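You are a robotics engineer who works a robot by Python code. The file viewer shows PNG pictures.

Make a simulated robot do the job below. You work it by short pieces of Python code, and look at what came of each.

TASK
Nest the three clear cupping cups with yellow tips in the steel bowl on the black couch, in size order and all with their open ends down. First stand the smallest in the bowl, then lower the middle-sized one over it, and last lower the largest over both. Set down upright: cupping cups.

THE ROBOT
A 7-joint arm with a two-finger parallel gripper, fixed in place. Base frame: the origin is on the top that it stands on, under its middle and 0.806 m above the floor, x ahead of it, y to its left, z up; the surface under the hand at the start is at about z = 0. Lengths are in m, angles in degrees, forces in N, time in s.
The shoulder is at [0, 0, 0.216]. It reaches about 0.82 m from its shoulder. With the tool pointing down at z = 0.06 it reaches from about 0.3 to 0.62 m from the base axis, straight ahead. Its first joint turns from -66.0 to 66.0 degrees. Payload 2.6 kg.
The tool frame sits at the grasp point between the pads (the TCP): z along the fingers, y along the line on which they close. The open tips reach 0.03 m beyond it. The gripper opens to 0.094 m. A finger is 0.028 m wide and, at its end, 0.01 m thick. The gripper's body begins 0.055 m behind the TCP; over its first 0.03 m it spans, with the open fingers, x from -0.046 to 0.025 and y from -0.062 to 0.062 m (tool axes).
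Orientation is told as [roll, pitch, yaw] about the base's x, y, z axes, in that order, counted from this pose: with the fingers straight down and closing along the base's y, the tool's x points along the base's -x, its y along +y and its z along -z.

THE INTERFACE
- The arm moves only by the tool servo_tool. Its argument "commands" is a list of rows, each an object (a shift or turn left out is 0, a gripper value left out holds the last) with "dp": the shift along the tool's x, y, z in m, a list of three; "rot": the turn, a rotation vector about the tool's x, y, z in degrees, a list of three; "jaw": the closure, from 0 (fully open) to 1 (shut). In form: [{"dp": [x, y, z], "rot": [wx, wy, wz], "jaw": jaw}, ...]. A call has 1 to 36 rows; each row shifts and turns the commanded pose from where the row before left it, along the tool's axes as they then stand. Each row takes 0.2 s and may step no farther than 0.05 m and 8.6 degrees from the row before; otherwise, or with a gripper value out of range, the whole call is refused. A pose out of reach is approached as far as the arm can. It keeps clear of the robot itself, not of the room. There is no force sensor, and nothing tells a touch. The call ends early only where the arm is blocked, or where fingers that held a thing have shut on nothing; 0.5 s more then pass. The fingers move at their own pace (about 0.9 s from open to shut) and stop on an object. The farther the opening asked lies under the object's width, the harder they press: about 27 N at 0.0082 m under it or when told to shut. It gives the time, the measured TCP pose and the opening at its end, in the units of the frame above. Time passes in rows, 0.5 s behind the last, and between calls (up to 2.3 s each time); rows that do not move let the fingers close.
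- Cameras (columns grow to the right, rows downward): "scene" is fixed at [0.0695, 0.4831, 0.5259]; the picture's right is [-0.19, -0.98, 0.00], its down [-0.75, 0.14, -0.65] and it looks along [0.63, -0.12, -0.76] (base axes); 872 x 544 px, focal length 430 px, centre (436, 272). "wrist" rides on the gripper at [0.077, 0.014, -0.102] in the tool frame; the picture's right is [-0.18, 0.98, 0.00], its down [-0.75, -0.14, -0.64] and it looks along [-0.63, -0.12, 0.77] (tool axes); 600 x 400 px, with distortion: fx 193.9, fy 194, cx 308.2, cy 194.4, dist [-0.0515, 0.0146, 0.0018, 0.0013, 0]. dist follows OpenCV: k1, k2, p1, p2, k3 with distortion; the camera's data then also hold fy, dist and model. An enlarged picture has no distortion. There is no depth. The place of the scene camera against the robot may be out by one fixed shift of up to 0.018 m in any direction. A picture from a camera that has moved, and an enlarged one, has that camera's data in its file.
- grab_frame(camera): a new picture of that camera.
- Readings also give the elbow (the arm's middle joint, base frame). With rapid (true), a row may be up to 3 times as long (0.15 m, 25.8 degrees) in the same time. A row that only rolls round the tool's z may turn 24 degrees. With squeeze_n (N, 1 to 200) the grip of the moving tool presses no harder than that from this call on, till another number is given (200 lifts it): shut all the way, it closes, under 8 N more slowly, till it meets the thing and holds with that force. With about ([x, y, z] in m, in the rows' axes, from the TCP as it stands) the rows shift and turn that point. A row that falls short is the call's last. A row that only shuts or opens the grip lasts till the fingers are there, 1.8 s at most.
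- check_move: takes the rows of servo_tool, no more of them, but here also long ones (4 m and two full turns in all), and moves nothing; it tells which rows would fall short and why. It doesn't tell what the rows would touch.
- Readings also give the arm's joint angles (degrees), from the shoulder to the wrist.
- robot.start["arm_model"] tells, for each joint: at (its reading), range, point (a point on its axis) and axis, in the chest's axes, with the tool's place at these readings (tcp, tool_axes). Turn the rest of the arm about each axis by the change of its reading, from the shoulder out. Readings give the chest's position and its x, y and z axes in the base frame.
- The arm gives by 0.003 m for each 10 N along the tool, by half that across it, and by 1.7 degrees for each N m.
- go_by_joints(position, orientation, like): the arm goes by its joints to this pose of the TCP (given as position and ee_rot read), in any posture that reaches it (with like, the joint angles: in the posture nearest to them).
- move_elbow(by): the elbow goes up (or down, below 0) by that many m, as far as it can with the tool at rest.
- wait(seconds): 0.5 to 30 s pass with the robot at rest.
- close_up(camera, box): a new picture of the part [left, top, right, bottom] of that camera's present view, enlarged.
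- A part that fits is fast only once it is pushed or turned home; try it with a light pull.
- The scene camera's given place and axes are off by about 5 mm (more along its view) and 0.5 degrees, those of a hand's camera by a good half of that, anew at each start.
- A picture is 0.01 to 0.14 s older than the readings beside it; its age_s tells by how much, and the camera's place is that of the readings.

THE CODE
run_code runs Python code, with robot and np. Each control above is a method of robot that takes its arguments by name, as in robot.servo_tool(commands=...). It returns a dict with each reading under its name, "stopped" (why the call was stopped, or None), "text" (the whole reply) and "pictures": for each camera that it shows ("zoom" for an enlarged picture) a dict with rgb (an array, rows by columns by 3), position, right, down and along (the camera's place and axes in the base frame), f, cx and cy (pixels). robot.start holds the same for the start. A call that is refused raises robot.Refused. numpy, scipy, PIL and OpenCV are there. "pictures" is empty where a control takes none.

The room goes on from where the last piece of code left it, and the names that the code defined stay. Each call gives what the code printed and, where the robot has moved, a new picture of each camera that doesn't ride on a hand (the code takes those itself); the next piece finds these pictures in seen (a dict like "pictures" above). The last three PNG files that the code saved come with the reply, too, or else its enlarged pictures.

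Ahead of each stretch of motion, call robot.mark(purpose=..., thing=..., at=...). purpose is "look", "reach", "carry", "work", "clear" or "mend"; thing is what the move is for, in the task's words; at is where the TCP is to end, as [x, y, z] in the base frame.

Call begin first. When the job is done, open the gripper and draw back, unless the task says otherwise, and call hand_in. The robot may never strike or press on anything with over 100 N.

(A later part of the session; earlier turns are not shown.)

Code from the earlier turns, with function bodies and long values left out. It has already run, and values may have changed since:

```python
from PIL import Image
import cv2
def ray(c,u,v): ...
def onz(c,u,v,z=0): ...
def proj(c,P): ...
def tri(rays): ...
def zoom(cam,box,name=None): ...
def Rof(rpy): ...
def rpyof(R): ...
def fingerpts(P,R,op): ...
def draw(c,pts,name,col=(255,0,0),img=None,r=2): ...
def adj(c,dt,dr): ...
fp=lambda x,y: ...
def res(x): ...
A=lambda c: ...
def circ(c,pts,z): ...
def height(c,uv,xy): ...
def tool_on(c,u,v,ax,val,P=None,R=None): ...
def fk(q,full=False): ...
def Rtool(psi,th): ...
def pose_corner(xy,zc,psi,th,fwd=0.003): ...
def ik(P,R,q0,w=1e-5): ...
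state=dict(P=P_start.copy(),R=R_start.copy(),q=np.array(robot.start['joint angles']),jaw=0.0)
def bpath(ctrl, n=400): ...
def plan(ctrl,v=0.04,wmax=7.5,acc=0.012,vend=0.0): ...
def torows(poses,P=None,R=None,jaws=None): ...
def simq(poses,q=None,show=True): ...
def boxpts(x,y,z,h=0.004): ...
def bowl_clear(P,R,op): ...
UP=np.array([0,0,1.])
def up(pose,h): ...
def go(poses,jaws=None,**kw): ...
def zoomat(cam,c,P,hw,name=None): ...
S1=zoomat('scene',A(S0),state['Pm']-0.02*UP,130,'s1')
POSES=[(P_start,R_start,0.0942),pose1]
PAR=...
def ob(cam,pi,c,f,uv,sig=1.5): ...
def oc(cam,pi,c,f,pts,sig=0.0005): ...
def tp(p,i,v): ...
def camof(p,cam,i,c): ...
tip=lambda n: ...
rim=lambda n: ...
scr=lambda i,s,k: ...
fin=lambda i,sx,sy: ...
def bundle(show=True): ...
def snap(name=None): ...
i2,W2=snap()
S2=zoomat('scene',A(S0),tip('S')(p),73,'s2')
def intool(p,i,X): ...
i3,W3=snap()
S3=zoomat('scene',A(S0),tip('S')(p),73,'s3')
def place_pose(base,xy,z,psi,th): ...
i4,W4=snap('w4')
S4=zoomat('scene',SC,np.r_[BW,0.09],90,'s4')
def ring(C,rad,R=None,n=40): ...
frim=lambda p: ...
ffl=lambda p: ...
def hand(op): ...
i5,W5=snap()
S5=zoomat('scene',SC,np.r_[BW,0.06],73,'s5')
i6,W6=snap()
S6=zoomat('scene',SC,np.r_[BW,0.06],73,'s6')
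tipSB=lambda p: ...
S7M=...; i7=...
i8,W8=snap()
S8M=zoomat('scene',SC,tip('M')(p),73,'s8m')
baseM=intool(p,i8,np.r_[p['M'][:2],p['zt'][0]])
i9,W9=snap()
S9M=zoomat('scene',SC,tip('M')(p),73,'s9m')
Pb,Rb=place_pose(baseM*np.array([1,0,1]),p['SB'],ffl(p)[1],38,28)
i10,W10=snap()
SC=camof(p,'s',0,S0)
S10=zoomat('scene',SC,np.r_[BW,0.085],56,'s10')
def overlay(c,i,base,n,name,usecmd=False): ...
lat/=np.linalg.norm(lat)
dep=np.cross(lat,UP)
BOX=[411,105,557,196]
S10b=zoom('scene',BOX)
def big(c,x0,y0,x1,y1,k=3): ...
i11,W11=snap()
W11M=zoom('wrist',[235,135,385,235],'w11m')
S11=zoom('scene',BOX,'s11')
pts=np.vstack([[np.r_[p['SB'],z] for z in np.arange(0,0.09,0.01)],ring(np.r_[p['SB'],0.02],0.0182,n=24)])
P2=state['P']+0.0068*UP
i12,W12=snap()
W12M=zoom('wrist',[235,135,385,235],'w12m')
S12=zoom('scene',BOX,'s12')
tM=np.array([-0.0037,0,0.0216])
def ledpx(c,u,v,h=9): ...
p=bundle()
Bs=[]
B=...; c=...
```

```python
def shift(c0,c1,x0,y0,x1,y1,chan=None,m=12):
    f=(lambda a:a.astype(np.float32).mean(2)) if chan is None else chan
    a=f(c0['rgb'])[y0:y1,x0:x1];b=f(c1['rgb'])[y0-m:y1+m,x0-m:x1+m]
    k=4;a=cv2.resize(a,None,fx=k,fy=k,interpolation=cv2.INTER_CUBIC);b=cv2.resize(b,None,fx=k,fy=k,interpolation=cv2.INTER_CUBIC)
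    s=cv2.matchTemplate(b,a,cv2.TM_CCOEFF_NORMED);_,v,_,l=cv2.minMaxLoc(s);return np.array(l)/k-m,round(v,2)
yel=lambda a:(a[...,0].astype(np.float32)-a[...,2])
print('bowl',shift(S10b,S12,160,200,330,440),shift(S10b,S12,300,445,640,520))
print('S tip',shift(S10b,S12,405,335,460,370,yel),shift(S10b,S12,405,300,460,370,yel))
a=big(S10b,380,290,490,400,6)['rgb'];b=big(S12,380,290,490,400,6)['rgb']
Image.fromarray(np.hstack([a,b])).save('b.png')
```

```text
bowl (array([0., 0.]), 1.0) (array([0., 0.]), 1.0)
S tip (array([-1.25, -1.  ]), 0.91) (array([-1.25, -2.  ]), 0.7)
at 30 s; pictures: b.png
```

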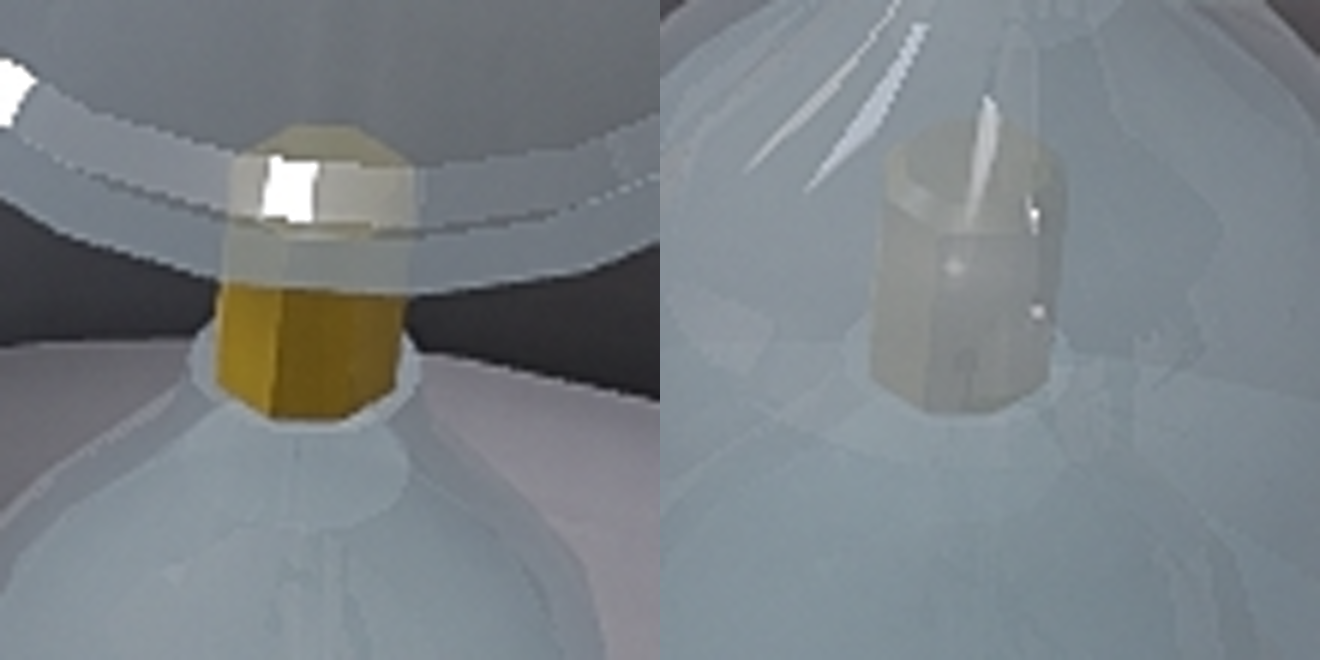

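```python
P0=state['P'].copy();dd=-0.0012*dep
r=go([(P0+0.0012*UP+0.4*dd,Rb),(P0+0.0008*UP+dd,Rb),(P0-0.0004*UP+dd,Rb),(P0-0.0015*UP+dd,Rb)])
i13,W13=snap()
W13M=zoom('wrist',[235,135,385,235],'w13m')
S13=zoom('scene',BOX,'s13')
print('finger',shift(S12,S13,365,180,470,295),'led',shift(S12,S13,615,230,670,315),'S tip',shift(S12,S13,405,300,460,370,yel))
print('wrist floor',shift(W12M,W13M,420,110,570,300,m=20))
```

```text
time_s: 30.7
position: [0.6956, 0.2783, 0.1013]
ee_rot: [-0.5, 62.4, -142.4]
opening: 0.009
joint angles: [-12.1, 66.6, 10.9, 52.0, 71.0, 16.9, 81.8]
elbow: [0.2879, 0.066, 0.3145]
joints allow a turn about the tool's z of: [90.0, -360.0]
chest position: [0.0003, -0.0004, 0.2162]
chest axes: [[1.0, 0.0, 0.0001], [0.0, 1.0, 0.0], [-0.0001, 0.0, 1.0]]
stopped None err [0.001  0.0007 0.0029] [ 0.43 -0.17  0.04]
finger (array([-0.75,  4.25]), 0.99) led (array([-0.25,  4.25]), 0.98) S tip (array([-0.75,  0.75]), 0.98)
wrist floor (array([ 5.25, -4.5 ]), 0.97)
at 31 s; pictures: scene, w13m.png, s13.png
```

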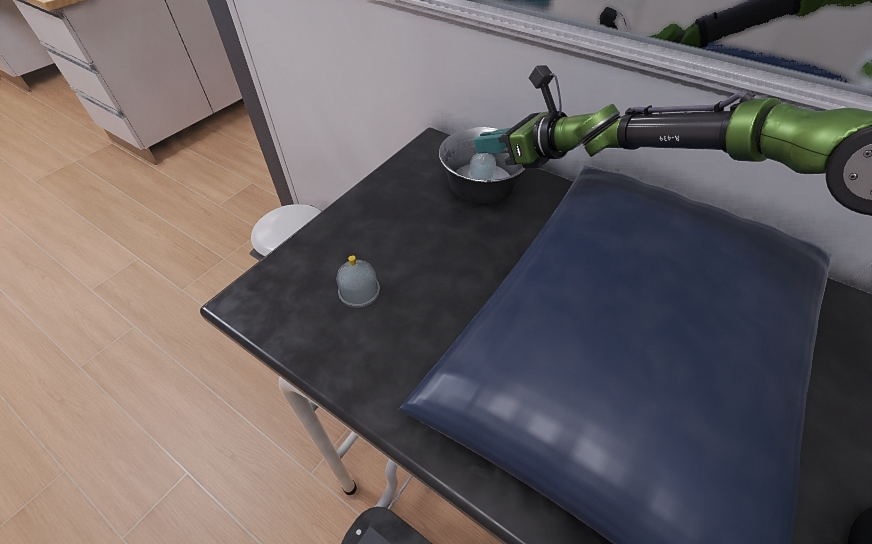

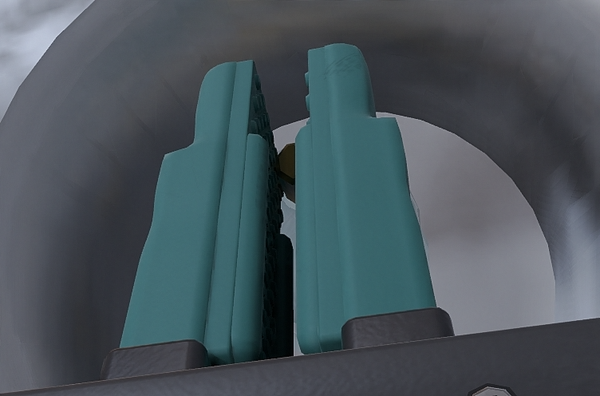

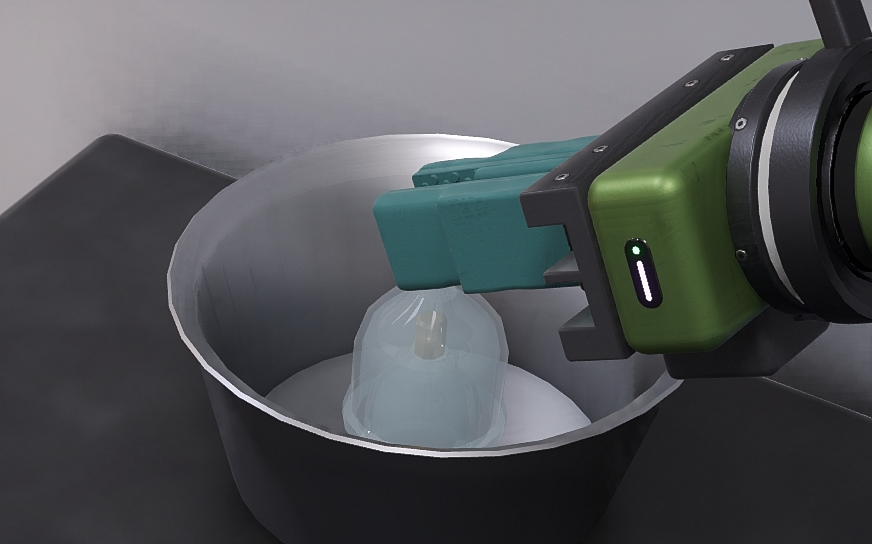

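```python
P0=state['P']+0.0015*UP
robot.mark(purpose='clear',thing='middle-sized cupping cup',at=[float(a) for a in P0+0.045*UP])
r=go([(P0,Rb),(P0,Rb)],jaws=[None,0.68])
i14,W14=snap()
W14M=zoom('wrist',[235,135,385,235],'w14m')
S14=zoom('scene',BOX,'s14')
```

```text
time_s: 31.6
position: [0.6952, 0.278, 0.0994]
ee_rot: [0.0, 61.9, -141.8]
opening: 0.03
joint angles: [-12.6, 66.7, 9.9, 51.9, 70.3, 17.0, 82.8]
elbow: [0.2888, 0.0696, 0.3166]
joints allow a turn about the tool's z of: [90.0, -360.0]
chest position: [0.0003, -0.0004, 0.2162]
chest axes: [[1.0, 0.0, 0.0], [0.0, 1.0, 0.0], [0.0, 0.0, 1.0]]
stopped None err [ 0.0006  0.0004 -0.0005] [-0.06  0.08  0.2 ]
at 32 s; pictures: scene, w14m.png, s14.png
```

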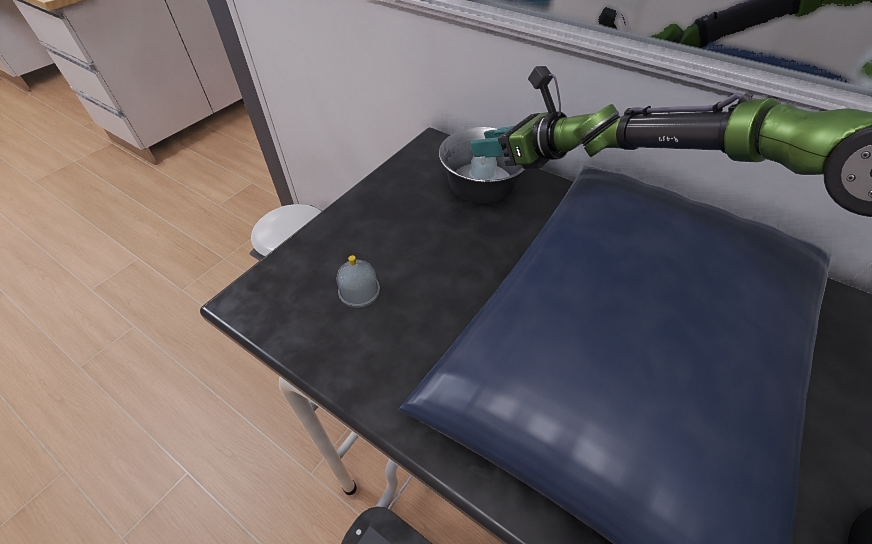

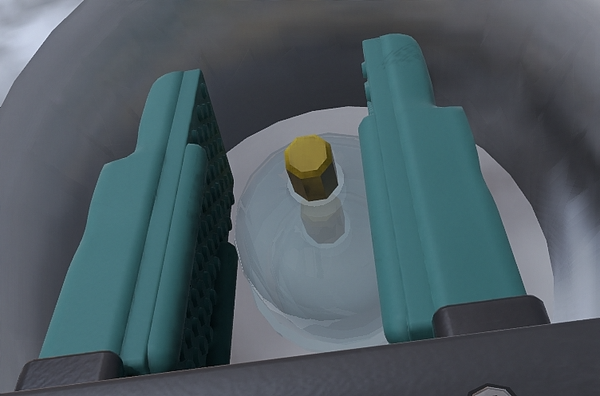

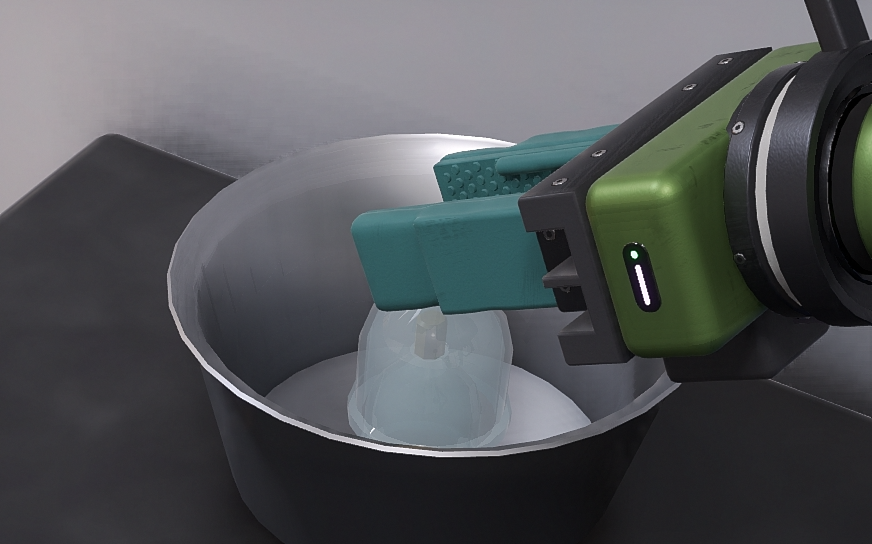

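```python
Pg,Rg=pose_corner(p['L'][:2],0.0650,63,28,0.003)
Ppre=Pg-0.02*Rg[:,2]+0.022*UP
P0=state['P']
ctrl=[(P0,Rb),(P0+0.045*UP-0.008*Rb[:,2],Rb),(np.r_[(0.75*P0+0.25*Ppre)[:2],0.156],Rtool(44,28)),(np.r_[(0.2*P0+0.8*Ppre)[:2],0.152],Rtool(58,28)),(Ppre+0.022*UP-0.004*Rg[:,2],Rg),(Ppre,Rg)]
poses=plan(ctrl,v=0.04,acc=0.010)
simq(poses)
ck=robot.check_move(commands=torows(poses+[(Pg,Rg)]))['text'];print(ck)
if 'every row is in reach' in ck:
    robot.mark(purpose='reach',thing='largest cupping cup',at=[float(a) for a in Pg])
    r=go(poses)
    i15,W15=snap()
    W15L=zoom('wrist',[240,130,375,220],'w15l')
    S15=zoom('scene',BOX)
    S15L=zoomat('scene',SC,tip('L')(p),73,'s15l')
    B=big(camof(p,'s',0,S15),290,200,590,500)
    draw(B,np.vstack([[np.r_[p['SB'],z] for z in np.arange(0,0.101,0.01)]]),'b',r=2)
    print(proj(camof(p,'w',i15,W15L),tip('L')(p)))
```

```text
[0.694 0.277 0.106] [-13.  66.  10.  53.  71.  17.  83.] 0.0
[0.691 0.277 0.12 ] [-13.  63.  10.  54.  68.  17.  85.] 0.0
[0.682 0.284 0.141] [-13.  60.  10.  57.  66.  17.  88.] 0.0
[0.662 0.307 0.153] [-15.  57.  10.  61.  68.  17.  86.] 0.0
[0.637 0.335 0.154] [-17.  55.  10.  65.  75.  17.  80.] 0.0
[0.611 0.364 0.155] [-20.  53.  11.  68.  81.  16.  73.] 0.0
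[0.585 0.391 0.154] [-22.  52.  11.  71.  86.  16.  68.] 0.0
[0.559 0.419 0.153] [-25.  51.  11.  73.  90.  16.  63.] 0.0
[0.534 0.444 0.152] [-28.  50.  11.  74.  93.  16.  60.] 0.0
[0.512 0.466 0.151] [-30.  50.  12.  75.  95.  16.  58.] 0.0
[0.494 0.483 0.149] [-32.  50.  12.  75.  97.  16.  56.] 0.0
[0.481 0.497 0.144] [-33.  50.  12.  75.  99.  16.  54.] 0.0
[0.474 0.504 0.135] [-34.  52.  12.  75. 103.  17.  50.] 0.0
[0.473 0.507 0.126] [-35.  53.  12.  75. 105.  17.  47.] 0.0
[0.473 0.508 0.123] [-35.  53.  12.  75. 106.  17.  46.] 0.0
every row is in reach
time_s: 34.9
position: [0.472, 0.5061, 0.1239]
ee_rot: [0.1, 61.9, -116.9]
opening: 0.03
joint angles: [-12.4, 65.3, 53.5, 75.0, 68.0, -9.2, 66.8]
elbow: [0.2773, 0.0826, 0.3313]
joints allow a turn about the tool's z of: [130.0, -360.0]
chest position: [0.0003, -0.0004, 0.2162]
chest axes: [[1.0, 0.0, 0.0], [0.0, 1.0, 0.0], [0.0, 0.0, 1.0]]
stopped None err [-0.0013 -0.0015  0.0011] [-0.11  0.    0.01]
[[322.79533596 188.73497558]]
at 35 s; pictures: scene, w15l.png, s15l.png, b.png
```

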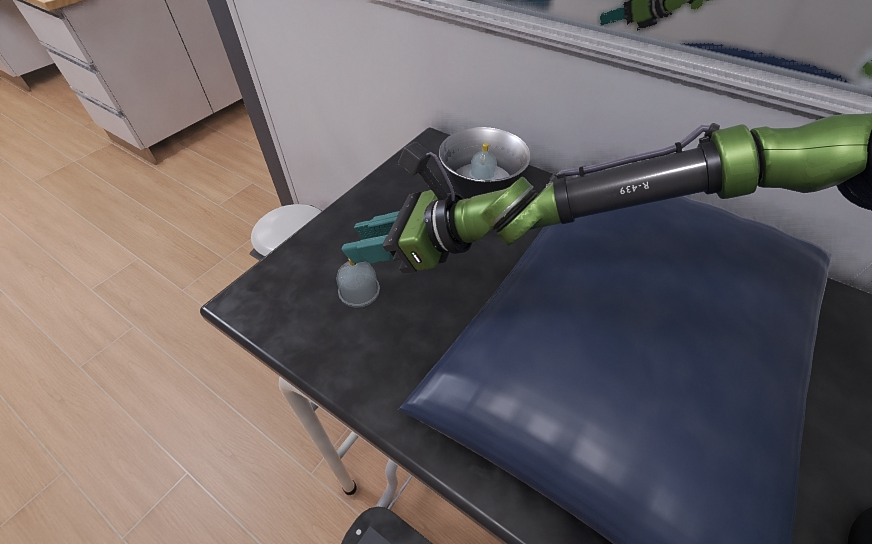

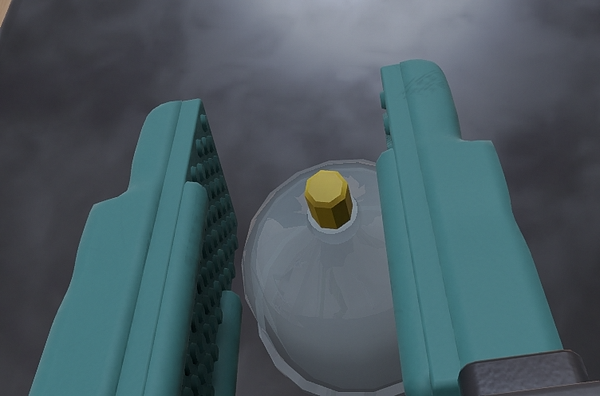

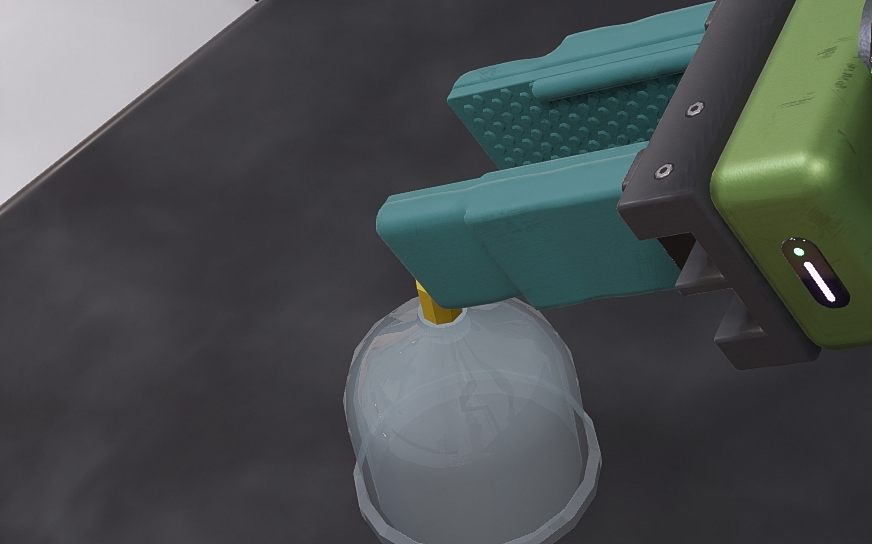

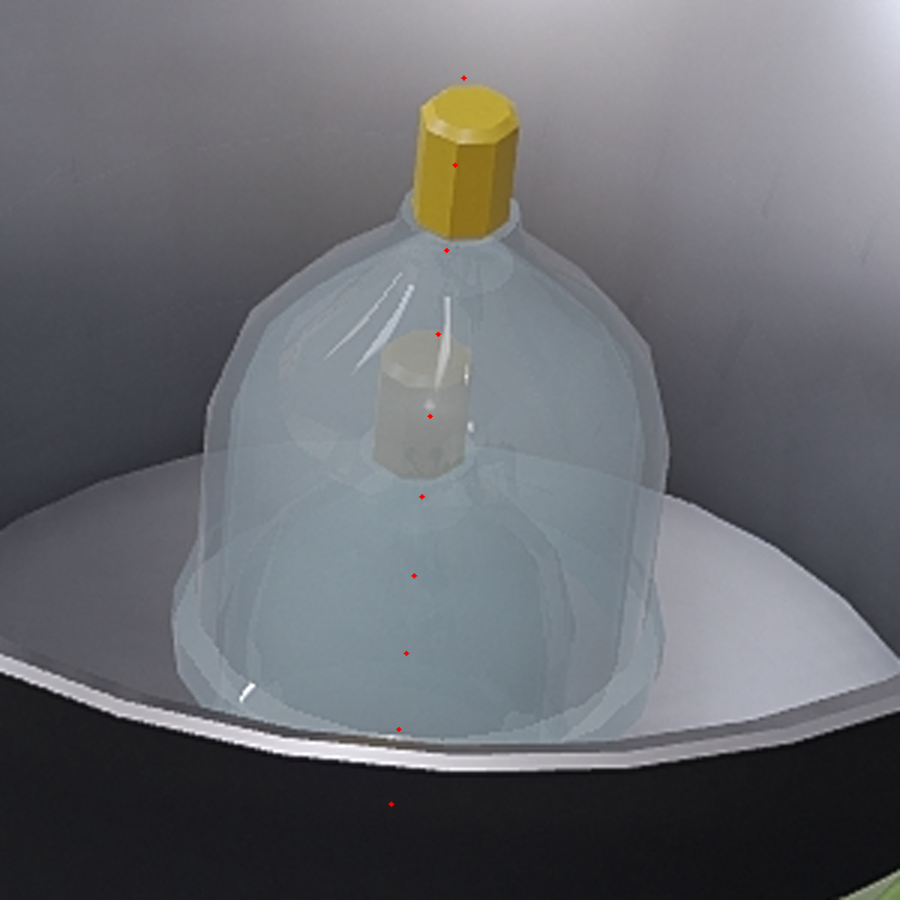

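```python
PAR['MB']=([.709,.286,.0865],[.02]*3);PAR['SB2']=([.709,.288],[.02]*2)
tipSB2=lambda p:np.r_[p['SB2'],tipSB(p)[2]]
led=lambda i:(lambda p:tp(p,i,p['led']))
ob('w',i14,W14M,lambda p:p['MB'],(308.3,155));ob('s',0,S15,lambda p:p['MB'],(290+470/3,200+108/3),1.0)
ob('s',0,S15,tipSB2,(290+426/3,200+353/3),1.0);ob('w',i14,W14M,lambda p:tipSB2(p)-0.0118*UP,(325,226),2)
oc('w',i14,W14M,ffl,[(228,152),(272,122),(310,110),(350,106),(480,147),(508,173),(532,208),(547,246),(553,285),(552,320)],0.0007)
ob('s',i14,S14,led(i14),ledpx(S14,634,254),1.0)
ob('w',i15,W15L,tip('L'),(326.3,186))
ob('s',i15,S15L,led(i15),ledpx(S15L,799,251),1.0);ob('s',i15,S15L,fin(i15,1,1),(446,99),2)
for s,k,uv in((-1,1,(664,171.5)),(-1,2,(695.5,108.5))): ob('s',i15,S15L,scr(i15,s,k),uv,1.5)
p=bundle(False);print(p['MB'],tipSB2(p),tipSB(p),p['L'],p['zt'])
off=POSES[i15][0]+p['p%d'%i15][:3]-state['P'];print('off',off)
Pg,Rg=pose_corner(p['L'][:2],tip('L')(p)[2]-0.0124,63,28,0.003)
Pc=Pg-0.4*off
poses=plan([(state['P'],state['R']),(Pc+0.012*UP-0.004*Rg[:,2],Rg),(Pc,Rg)],v=0.015,acc=0.006)
r=go(poses)
i16,W16=snap()
W16L=zoom('wrist',[235,135,385,235],'w16l')
S16L=zoomat('scene',SC,tip('L')(p)-0.02*UP,73,'s16l')
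print(proj(camof(p,'w',i16,W16L),tip('L')(p)))
```

```text
[0.70793618 0.28660061 0.08660162] [0.7084382  0.28867412 0.05775719] [0.70822605 0.28771355 0.05775719] [0.48960335 0.53864786 0.07568223 0.03265105] [0.00083241]
off [-0.00135128 -0.00135036  0.00133174]
time_s: 36.4
position: [0.4813, 0.5228, 0.0908]
ee_rot: [0.0, 61.9, -116.9]
opening: 0.03
joint angles: [-16.1, 71.2, 52.2, 68.2, 66.2, -8.1, 65.5]
elbow: [0.2802, 0.104, 0.2993]
joints allow a turn about the tool's z of: [140.0, -360.0]
chest position: [0.0003, -0.0004, 0.2162]
chest axes: [[1.0, 0.0, 0.0], [0.0, 1.0, 0.0], [0.0, 0.0, 1.0]]
stopped None err [-0.0012 -0.0013  0.0008] [-0.09  0.05  0.1 ]
[[300.85765394 156.66593622]]
at 36 s; pictures: scene, w16l.png, s16l.png
```

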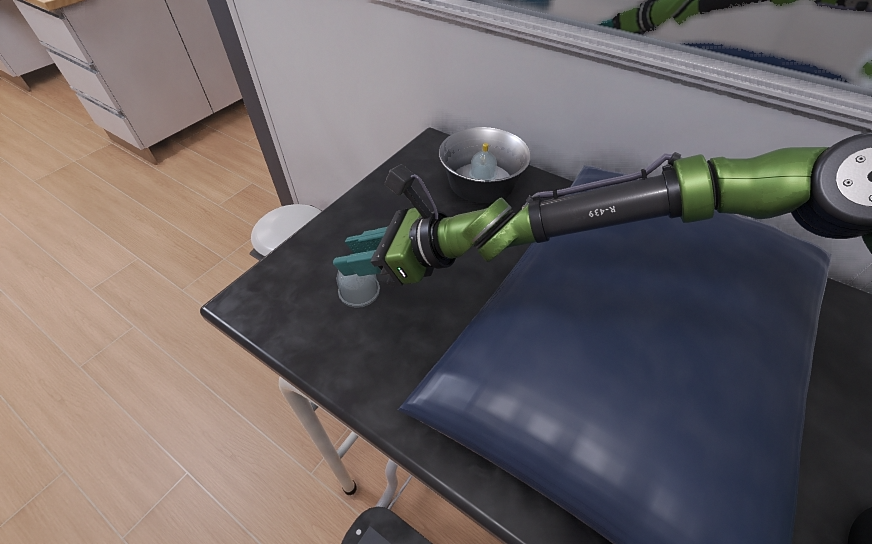

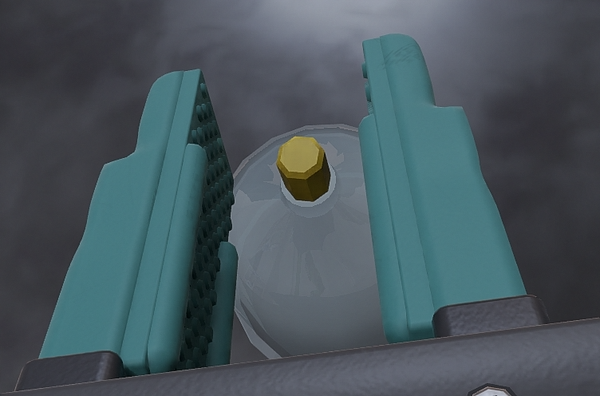

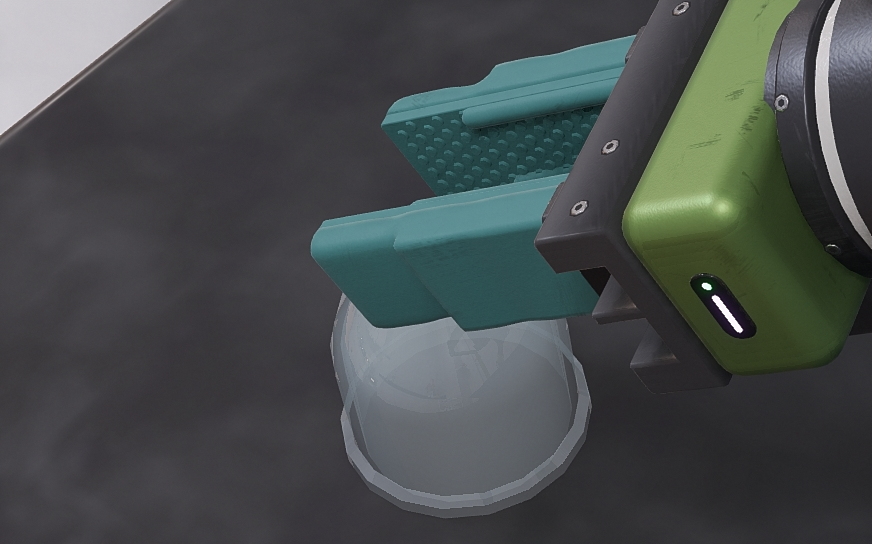

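```python
ob('w',i16,W16L,tip('L'),(300.5,154.5))
ob('s',i16,S16L,led(i16),ledpx(S16L,707,286),1.0);ob('s',i16,S16L,fin(i16,1,1),(380,126),2)
for s,k,uv in((-1,1,(579,208)),(-1,2,(611,146.5)),(1,2,(682.5,8.5))): ob('s',i16,S16L,scr(i16,s,k),uv,1.5)
p=bundle(False);tL=intool(p,i16,tip('L')(p));baseL=intool(p,i16,np.r_[p['L'][:2],p['zt'][0]]);print(tL,baseL,p['MB'],p['SB2'])
r=go([(state['P'],state['R'])],jaws=[1.0],squeeze_n=15)
i17,W17=snap()
W17L=zoom('wrist',[235,135,385,235],'w17l')
S17L=zoomat('scene',SC,tip('L')(p)-0.02*UP,73,'s17l')
tgt=0.5*(p['MB'][:2]+p['SB2']);tL0=tL*np.array([1,0,1])
Pb,Rb=place_pose(tL0,tgt,0.119,38,28)
P0=state['P'];zc=Pb[2]+0.08
ctrl=[(P0,Rg),(P0+0.07*UP,Rg),(np.r_[(0.7*P0+0.3*Pb)[:2],zc],Rtool(56,28)),(np.r_[(0.2*P0+0.8*Pb)[:2],zc+0.004],Rtool(44,28)),(np.r_[Pb[:2],zc],Rb),(Pb+0.056*UP,Rb)]
poses=plan(ctrl,v=0.033,acc=0.008)
simq(poses);print('rim z at cruise',zc-P0[2])
print(robot.check_move(commands=torows(poses+[(Pb,Rb)]))['text'])
```

```text
[-0.00370295  0.00035737  0.02184801] [-0.07066552  0.00035934  0.05765287] [0.70789963 0.28656476 0.08663823] [0.70841072 0.28863577]
time_s: 38.0
position: [0.4813, 0.5228, 0.0907]
ee_rot: [0.0, 62.1, -117.0]
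opening: 0.0084
joint angles: [-16.0, 71.2, 52.3, 68.2, 66.2, -8.1, 65.5]
elbow: [0.2802, 0.104, 0.2993]
joints allow a turn about the tool's z of: [140.0, -360.0]
chest position: [0.0003, -0.0004, 0.2162]
chest axes: [[1.0, 0.0, 0.0], [0.0, 1.0, 0.0], [0.0, 0.0, 1.0]]
stopped None err [-0.0012 -0.0013  0.0007] [ 0.09 -0.05  0.  ]
[0.483 0.524 0.095] [-16.  71.  52.  68.  70.  -8.  63.] 0.0
[0.483 0.523 0.108] [-16.  69.  52.  68.  78.  -8.  56.] 0.0
[0.485 0.521 0.128] [-16.  67.  52.  68.  91.  -9.  44.] 0.0
[0.492 0.513 0.154] [-14.  64.  53.  68. 105. -11.  32.] 0.0
[0.506 0.496 0.178] [-12.  62.  54.  68. 116. -13.  23.] 0.0
[0.524 0.475 0.194] [-10.  60.  54.  68. 123. -14.  18.] 0.0
[0.544 0.452 0.204] [ -7.  59.  55.  67. 127. -15.  14.] 0.0
[0.565 0.428 0.21 ] [ -5.  59.  55.  67. 131. -16.  11.] 0.0
[0.586 0.404 0.214] [ -3.  59.  55.  65. 134. -17.   8.] 0.0
[0.607 0.379 0.215] [ -1.  60.  55.  63. 136. -18.   6.] 0.0
[0.628 0.355 0.215] [  1.  61.  55.  61. 139. -19.   4.] 0.0
[0.647 0.331 0.216] [  2.  62.  55.  58. 140. -20.   2.] 0.0
[0.664 0.312 0.215] [  3.  63.  55.  55. 142. -22.   0.] 0.0
[0.678 0.296 0.214] [  3.  65.  55.  53. 142. -23.  -0.] 0.0
[0.688 0.284 0.208] [  4.  66.  55.  51. 142. -23.  -0.] 0.0
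[0.693 0.278 0.199] [  4.  67.  55.  51. 141. -22.  -0.] 0.0
[0.694 0.277 0.191] [  4.  68.  55.  51. 140. -21.   0.] 0.0
[0.694 0.277 0.189] [  4.  68.  55.  51. 139. -21.   0.] 0.0
rim z at cruise 0.12249917133687269
every row is in reach
at 38 s; pictures: scene, w17l.png, s17l.png
```

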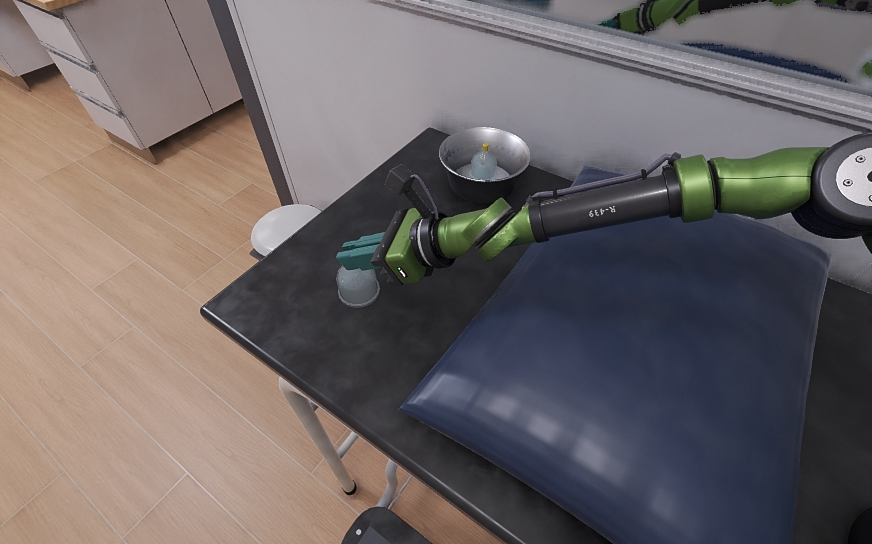

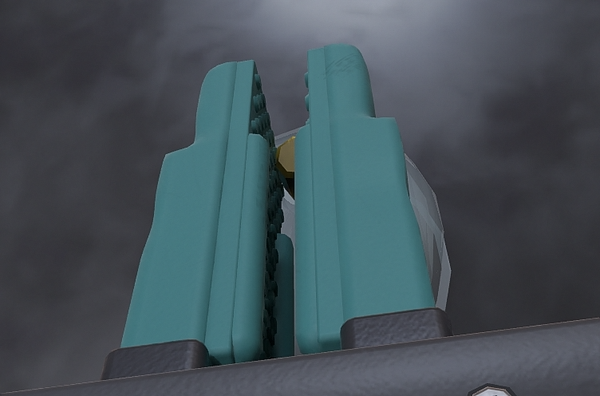

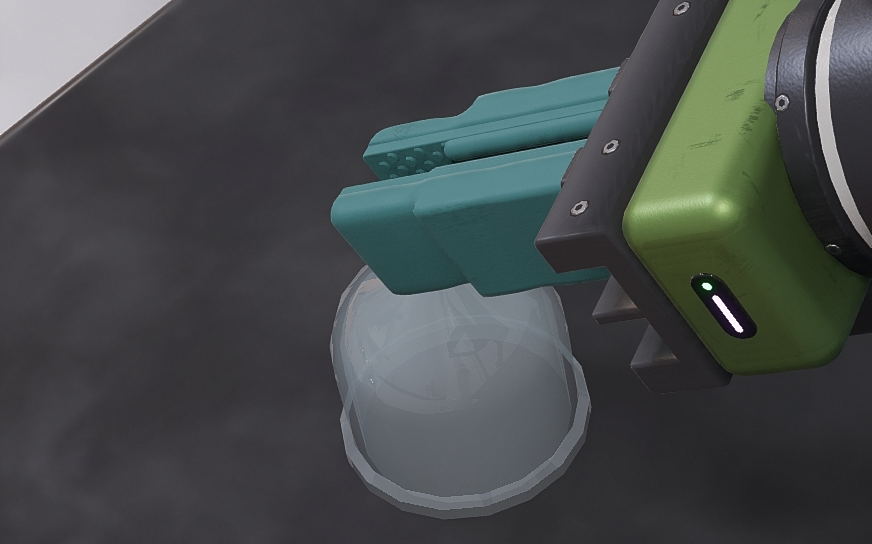

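```python
robot.mark(purpose='carry',thing='largest cupping cup',at=[float(a) for a in Pb])
r=go(poses)
i18,W18=snap()
W18L=zoom('wrist',[235,135,385,235],'w18l')
S18=zoom('scene',[411,90,557,181],'s18')
B=big(camof(p,'s',0,S18),290,100,600,470)
b=tp({'p%d'%i18:np.zeros(6)},i18,baseL*np.array([1,0,1]));print(b,tgt)
draw(B,np.vstack([[np.r_[tgt,z] for z in np.arange(0.05,0.17,0.01)],ring(np.r_[tgt,b[2]-0.002],0.032,n=24)]),'b',r=2);
```

```text
time_s: 41.9
position: [0.6939, 0.2775, 0.1881]
ee_rot: [-0.3, 62.0, -141.8]
opening: 0.0084
joint angles: [-18.9, 58.2, -4.9, 50.9, 60.2, 26.9, 101.1]
elbow: [0.2644, 0.088, 0.3587]
joints allow a turn about the tool's z of: [70.0, -350.0]
chest position: [0.0003, -0.0004, 0.2162]
chest axes: [[1.0, 0.0, 0.0], [0.0, 1.0, 0.0], [0.0, 0.0, 1.0]]
stopped None err [-0.0004  0.0007 -0.0004] [0.11 0.09 0.46]
[0.70764524 0.28870056 0.09864004] [0.70815518 0.28760026]
at 42 s; pictures: scene, w18l.png, s18.png, b.png
```

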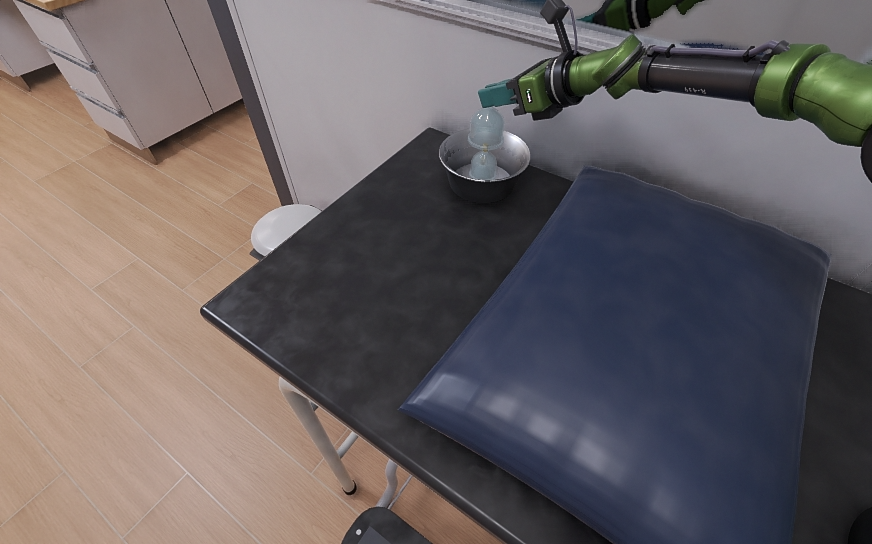

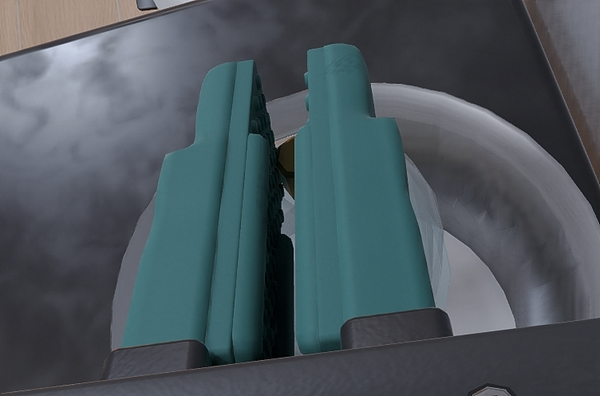

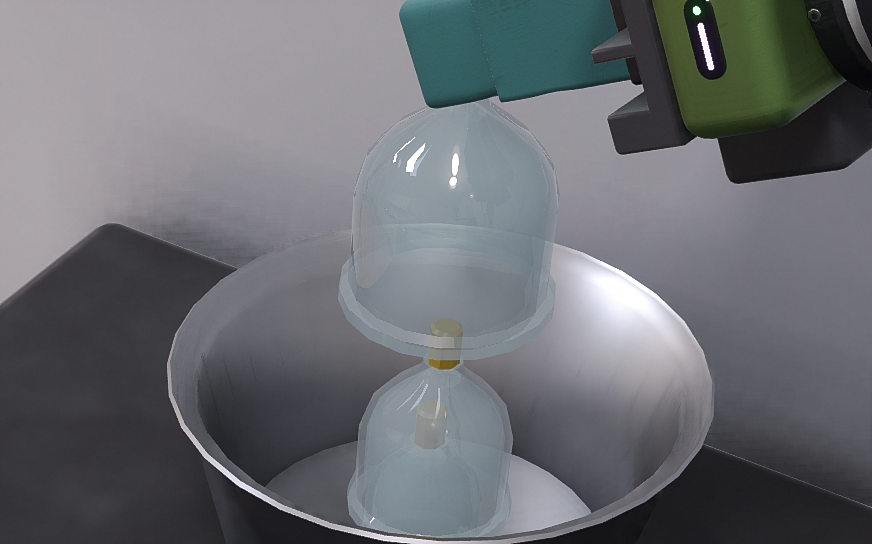

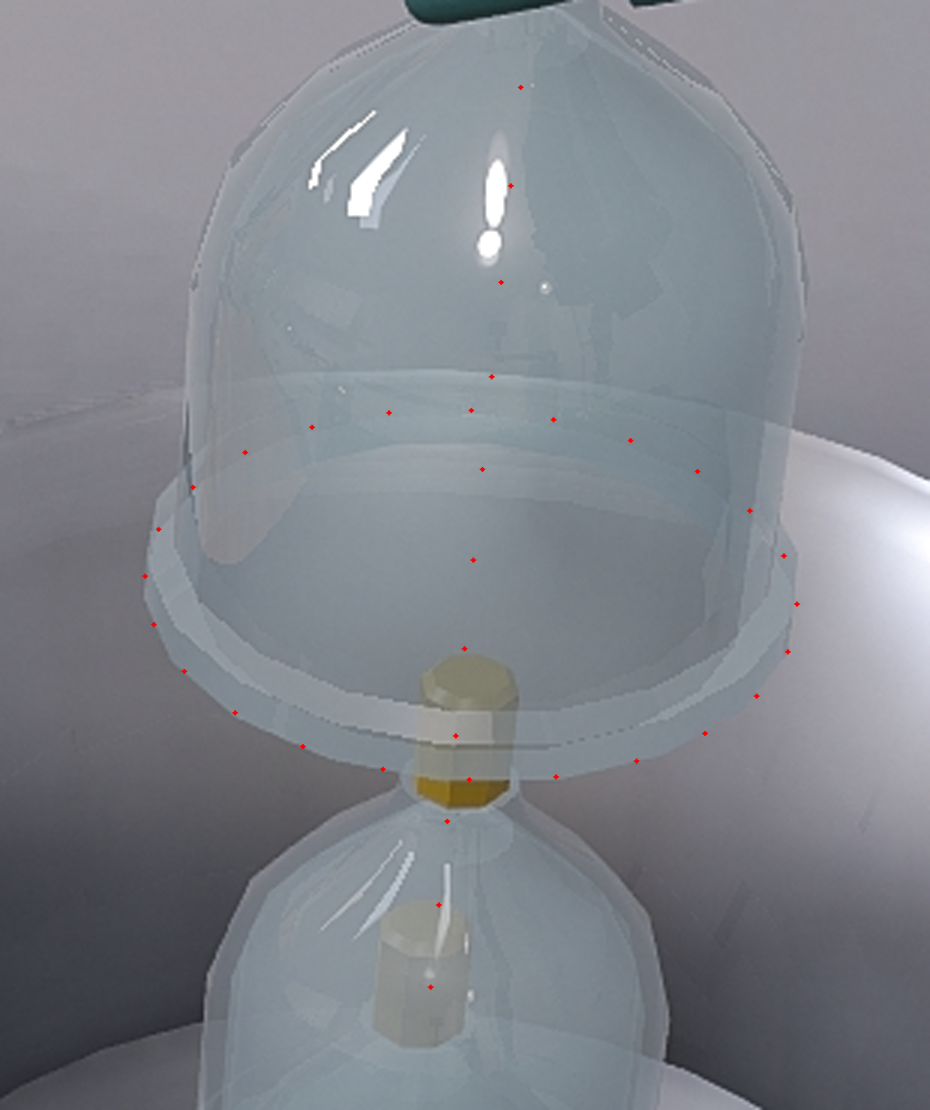

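```python
Ph=state['P'].copy()
P1=Ph-0.043*UP
poses=plan([(Ph,Rb),(P1,Rb)],v=0.012,acc=0.004)
r=go(poses)
i19,W19=snap()
W19L=zoom('wrist',[235,135,385,235],'w19l')
S19=zoom('scene',BOX,'s19')
B=big(camof(p,'s',0,S19),290,130,600,470)
b=tp({'p%d'%i19:np.zeros(6)},i19,baseL*np.array([1,0,1]));print(b,tgt)
draw(B,np.vstack([[np.r_[tgt,z] for z in np.arange(0.02,0.13,0.01)],ring(np.r_[tgt,b[2]-0.002],0.032,n=24)]),'b',r=2);
```

```text
time_s: 43.8
position: [0.6945, 0.2765, 0.1451]
ee_rot: [-0.3, 62.0, -141.8]
opening: 0.0084
joint angles: [-15.9, 61.6, 2.0, 52.3, 65.7, 22.1, 92.2]
elbow: [0.276, 0.075, 0.3372]
joints allow a turn about the tool's z of: [80.0, -350.0]
chest position: [0.0003, -0.0004, 0.2162]
chest axes: [[1.0, 0.0, 0.0], [0.0, 1.0, 0.0], [0.0, 0.0, 1.0]]
stopped None err [ 0.0002 -0.0003 -0.0004] [0.11 0.09 0.46]
[0.70824524 0.28770056 0.05564004] [0.70815518 0.28760026]
at 44 s; pictures: scene, w19l.png, s19.png, b.png
```

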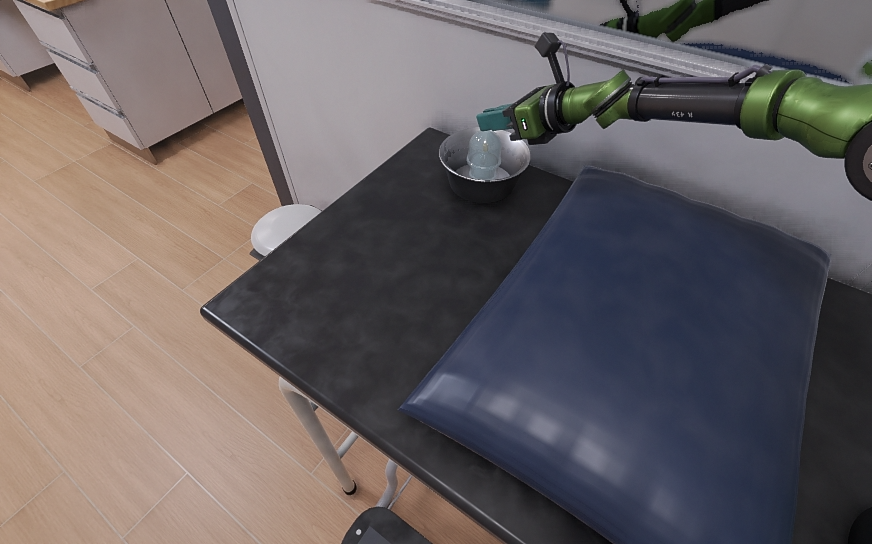

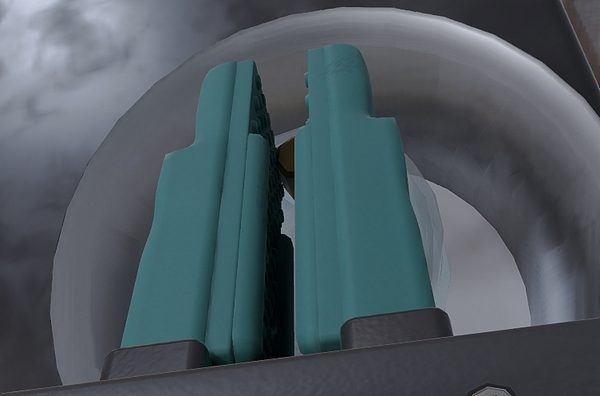

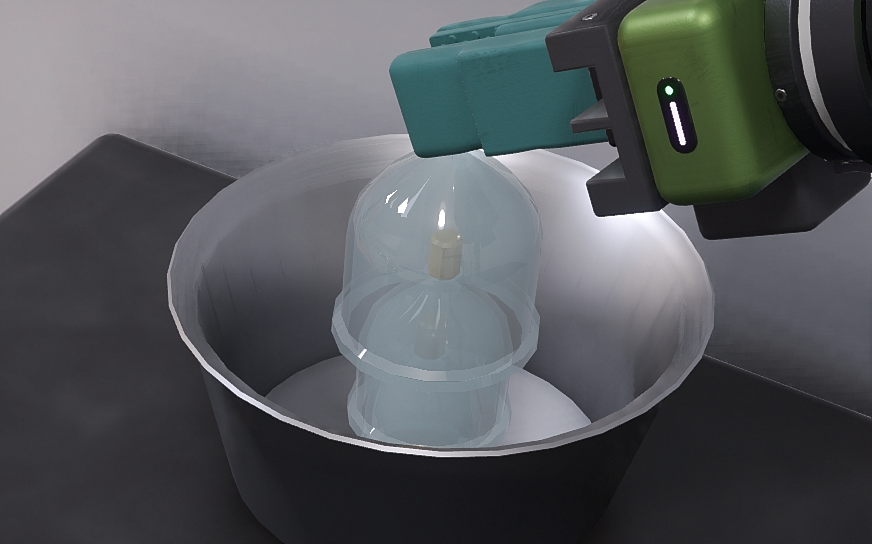

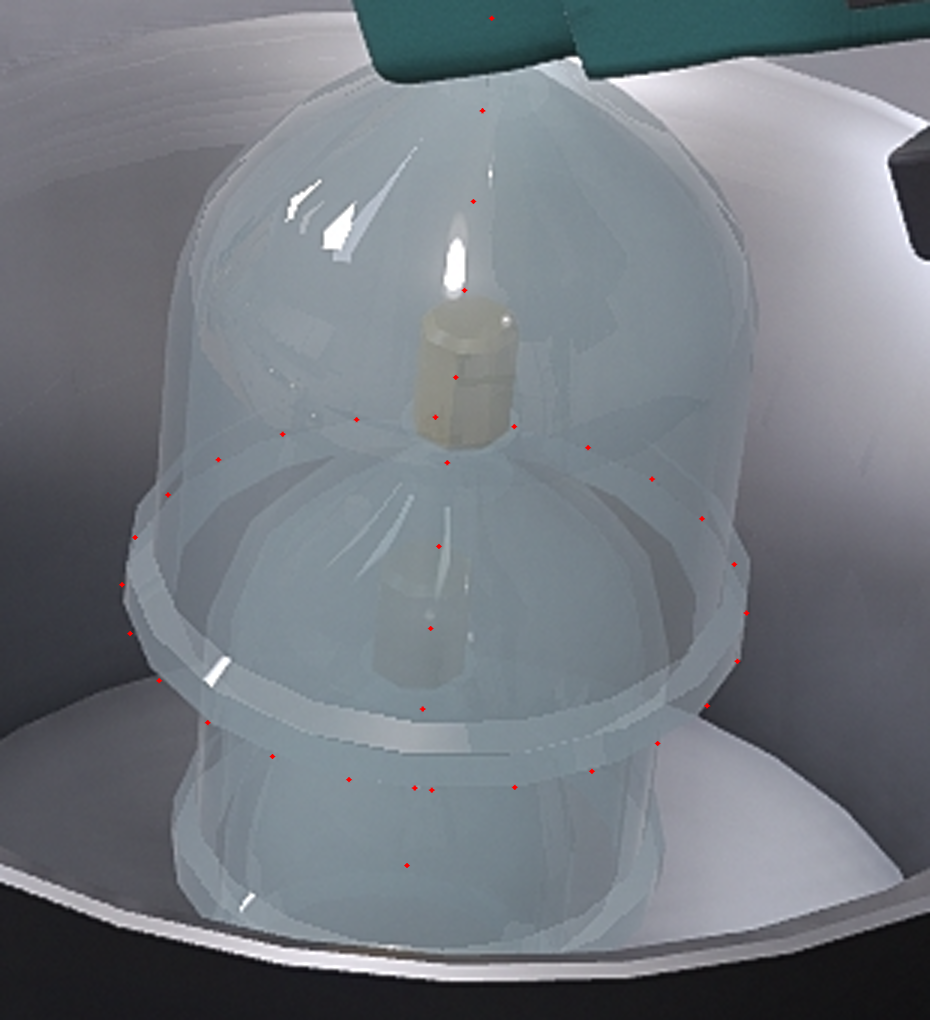

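```python
def floor_edge(i,c,angs,span=0.006):
    cc=camof(p,'w',i,c);g=cv2.GaussianBlur(c['rgb'].astype(np.float32).mean(2),(0,0),1.0);xy,z,rad=ffl(p);out=[]
    from scipy.ndimage import map_coordinates
    for a in np.radians(angs):
        rr=np.linspace(rad-span,rad+span,61);uv=proj(cc,np.c_[xy[0]+rr*np.cos(a),xy[1]+rr*np.sin(a),rr*0+z])
        s=map_coordinates(g,[uv[:,1]-.5,uv[:,0]-.5],order=1);d=-np.gradient(s);k=np.argmax(d);out.append(tuple(uv[k]))
    return out
e=floor_edge(i19,W19L,np.arange(-50,21,10));print(np.round(e))
oc('w',i19,W19L,ffl,e,0.0007)
oc('w',i19,W19L,frim,[(50,310),(53,268),(68,207),(118,118),(180,66),(275,19),(345,7),(440,17),(525,51),(590,102)],0.001)
ob('s',i19,S19,led(i19),ledpx(S19,669,90),1.0)
p=bundle(False);tg=np.r_[0.5*(p['MB'][:2]+p['SB2']),0];print(p['MB'],p['SB2'])
for X in (tp(p,i19,baseL*np.array([1,0,1])),tp(p,i19,tL0)): print(X,(X-tg)@lat,(X-tg)@dep)
```

```text
[[526. 294.]
 [517. 267.]
 [503. 242.]
 [486. 220.]
 [465. 201.]
 [441. 186.]
 [418. 169.]
 [391. 159.]]
[0.70794253 0.28658681 0.08670022] [0.70843918 0.28864467]
[0.70765269 0.28734463 0.05525297] -0.00042457410108670627 -0.00042762072212678787
[0.70773343 0.28727916 0.13118691] -0.00046178768370173554 -0.00033056709253484636
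at 44 s; pictures: none, as the robot has not moved
```

```python
Ph=state['P'].copy()
P1=Ph-0.0135*UP
poses=plan([(Ph,Rb),(P1,Rb)],v=0.004,acc=0.002)
r=go(poses)
i20,W20=snap()
W20L=zoom('wrist',[235,135,385,235],'w20l')
S20=zoom('scene',BOX,'s20')
cc=camof(p,'s',0,S20);X=led(i19)(p)
print('led moved',ledpx(S20,*np.round(proj(cc,X-0.0135*UP)[0]).astype(int),h=12)-ledpx(S19,669,90),'expected',proj(cc,X-0.0135*UP)[0]-proj(cc,X)[0])
print('M tip',shift(S19,S20,420,222,470,288,yel))
B=big(cc,290,150,600,490)
draw(B,np.vstack([[np.r_[tgt,z] for z in np.arange(0.02,0.12,0.01)]]),'b',r=2);
```

```text
time_s: 45.2
position: [0.6941, 0.2789, 0.1334]
ee_rot: [-0.3, 62.0, -141.7]
opening: 0.0084
joint angles: [-15.0, 62.7, 4.2, 52.6, 67.5, 20.6, 89.2]
elbow: [0.28, 0.0793, 0.3319]
joints allow a turn about the tool's z of: [90.0, -350.0]
chest position: [0.0003, -0.0004, 0.2162]
chest axes: [[1.0, 0.0, 0.0], [0.0, 1.0, 0.0], [0.0, 0.0, 1.0]]
stopped None err [-0.0002  0.0021  0.0014] [0.11 0.09 0.56]
led moved [-10.33217542  48.34042553] expected [-8.45934957 49.99240317]
M tip (array([-1.25,  1.25]), 0.97)
at 45 s; pictures: scene, w20l.png, s20.png, b.png
```

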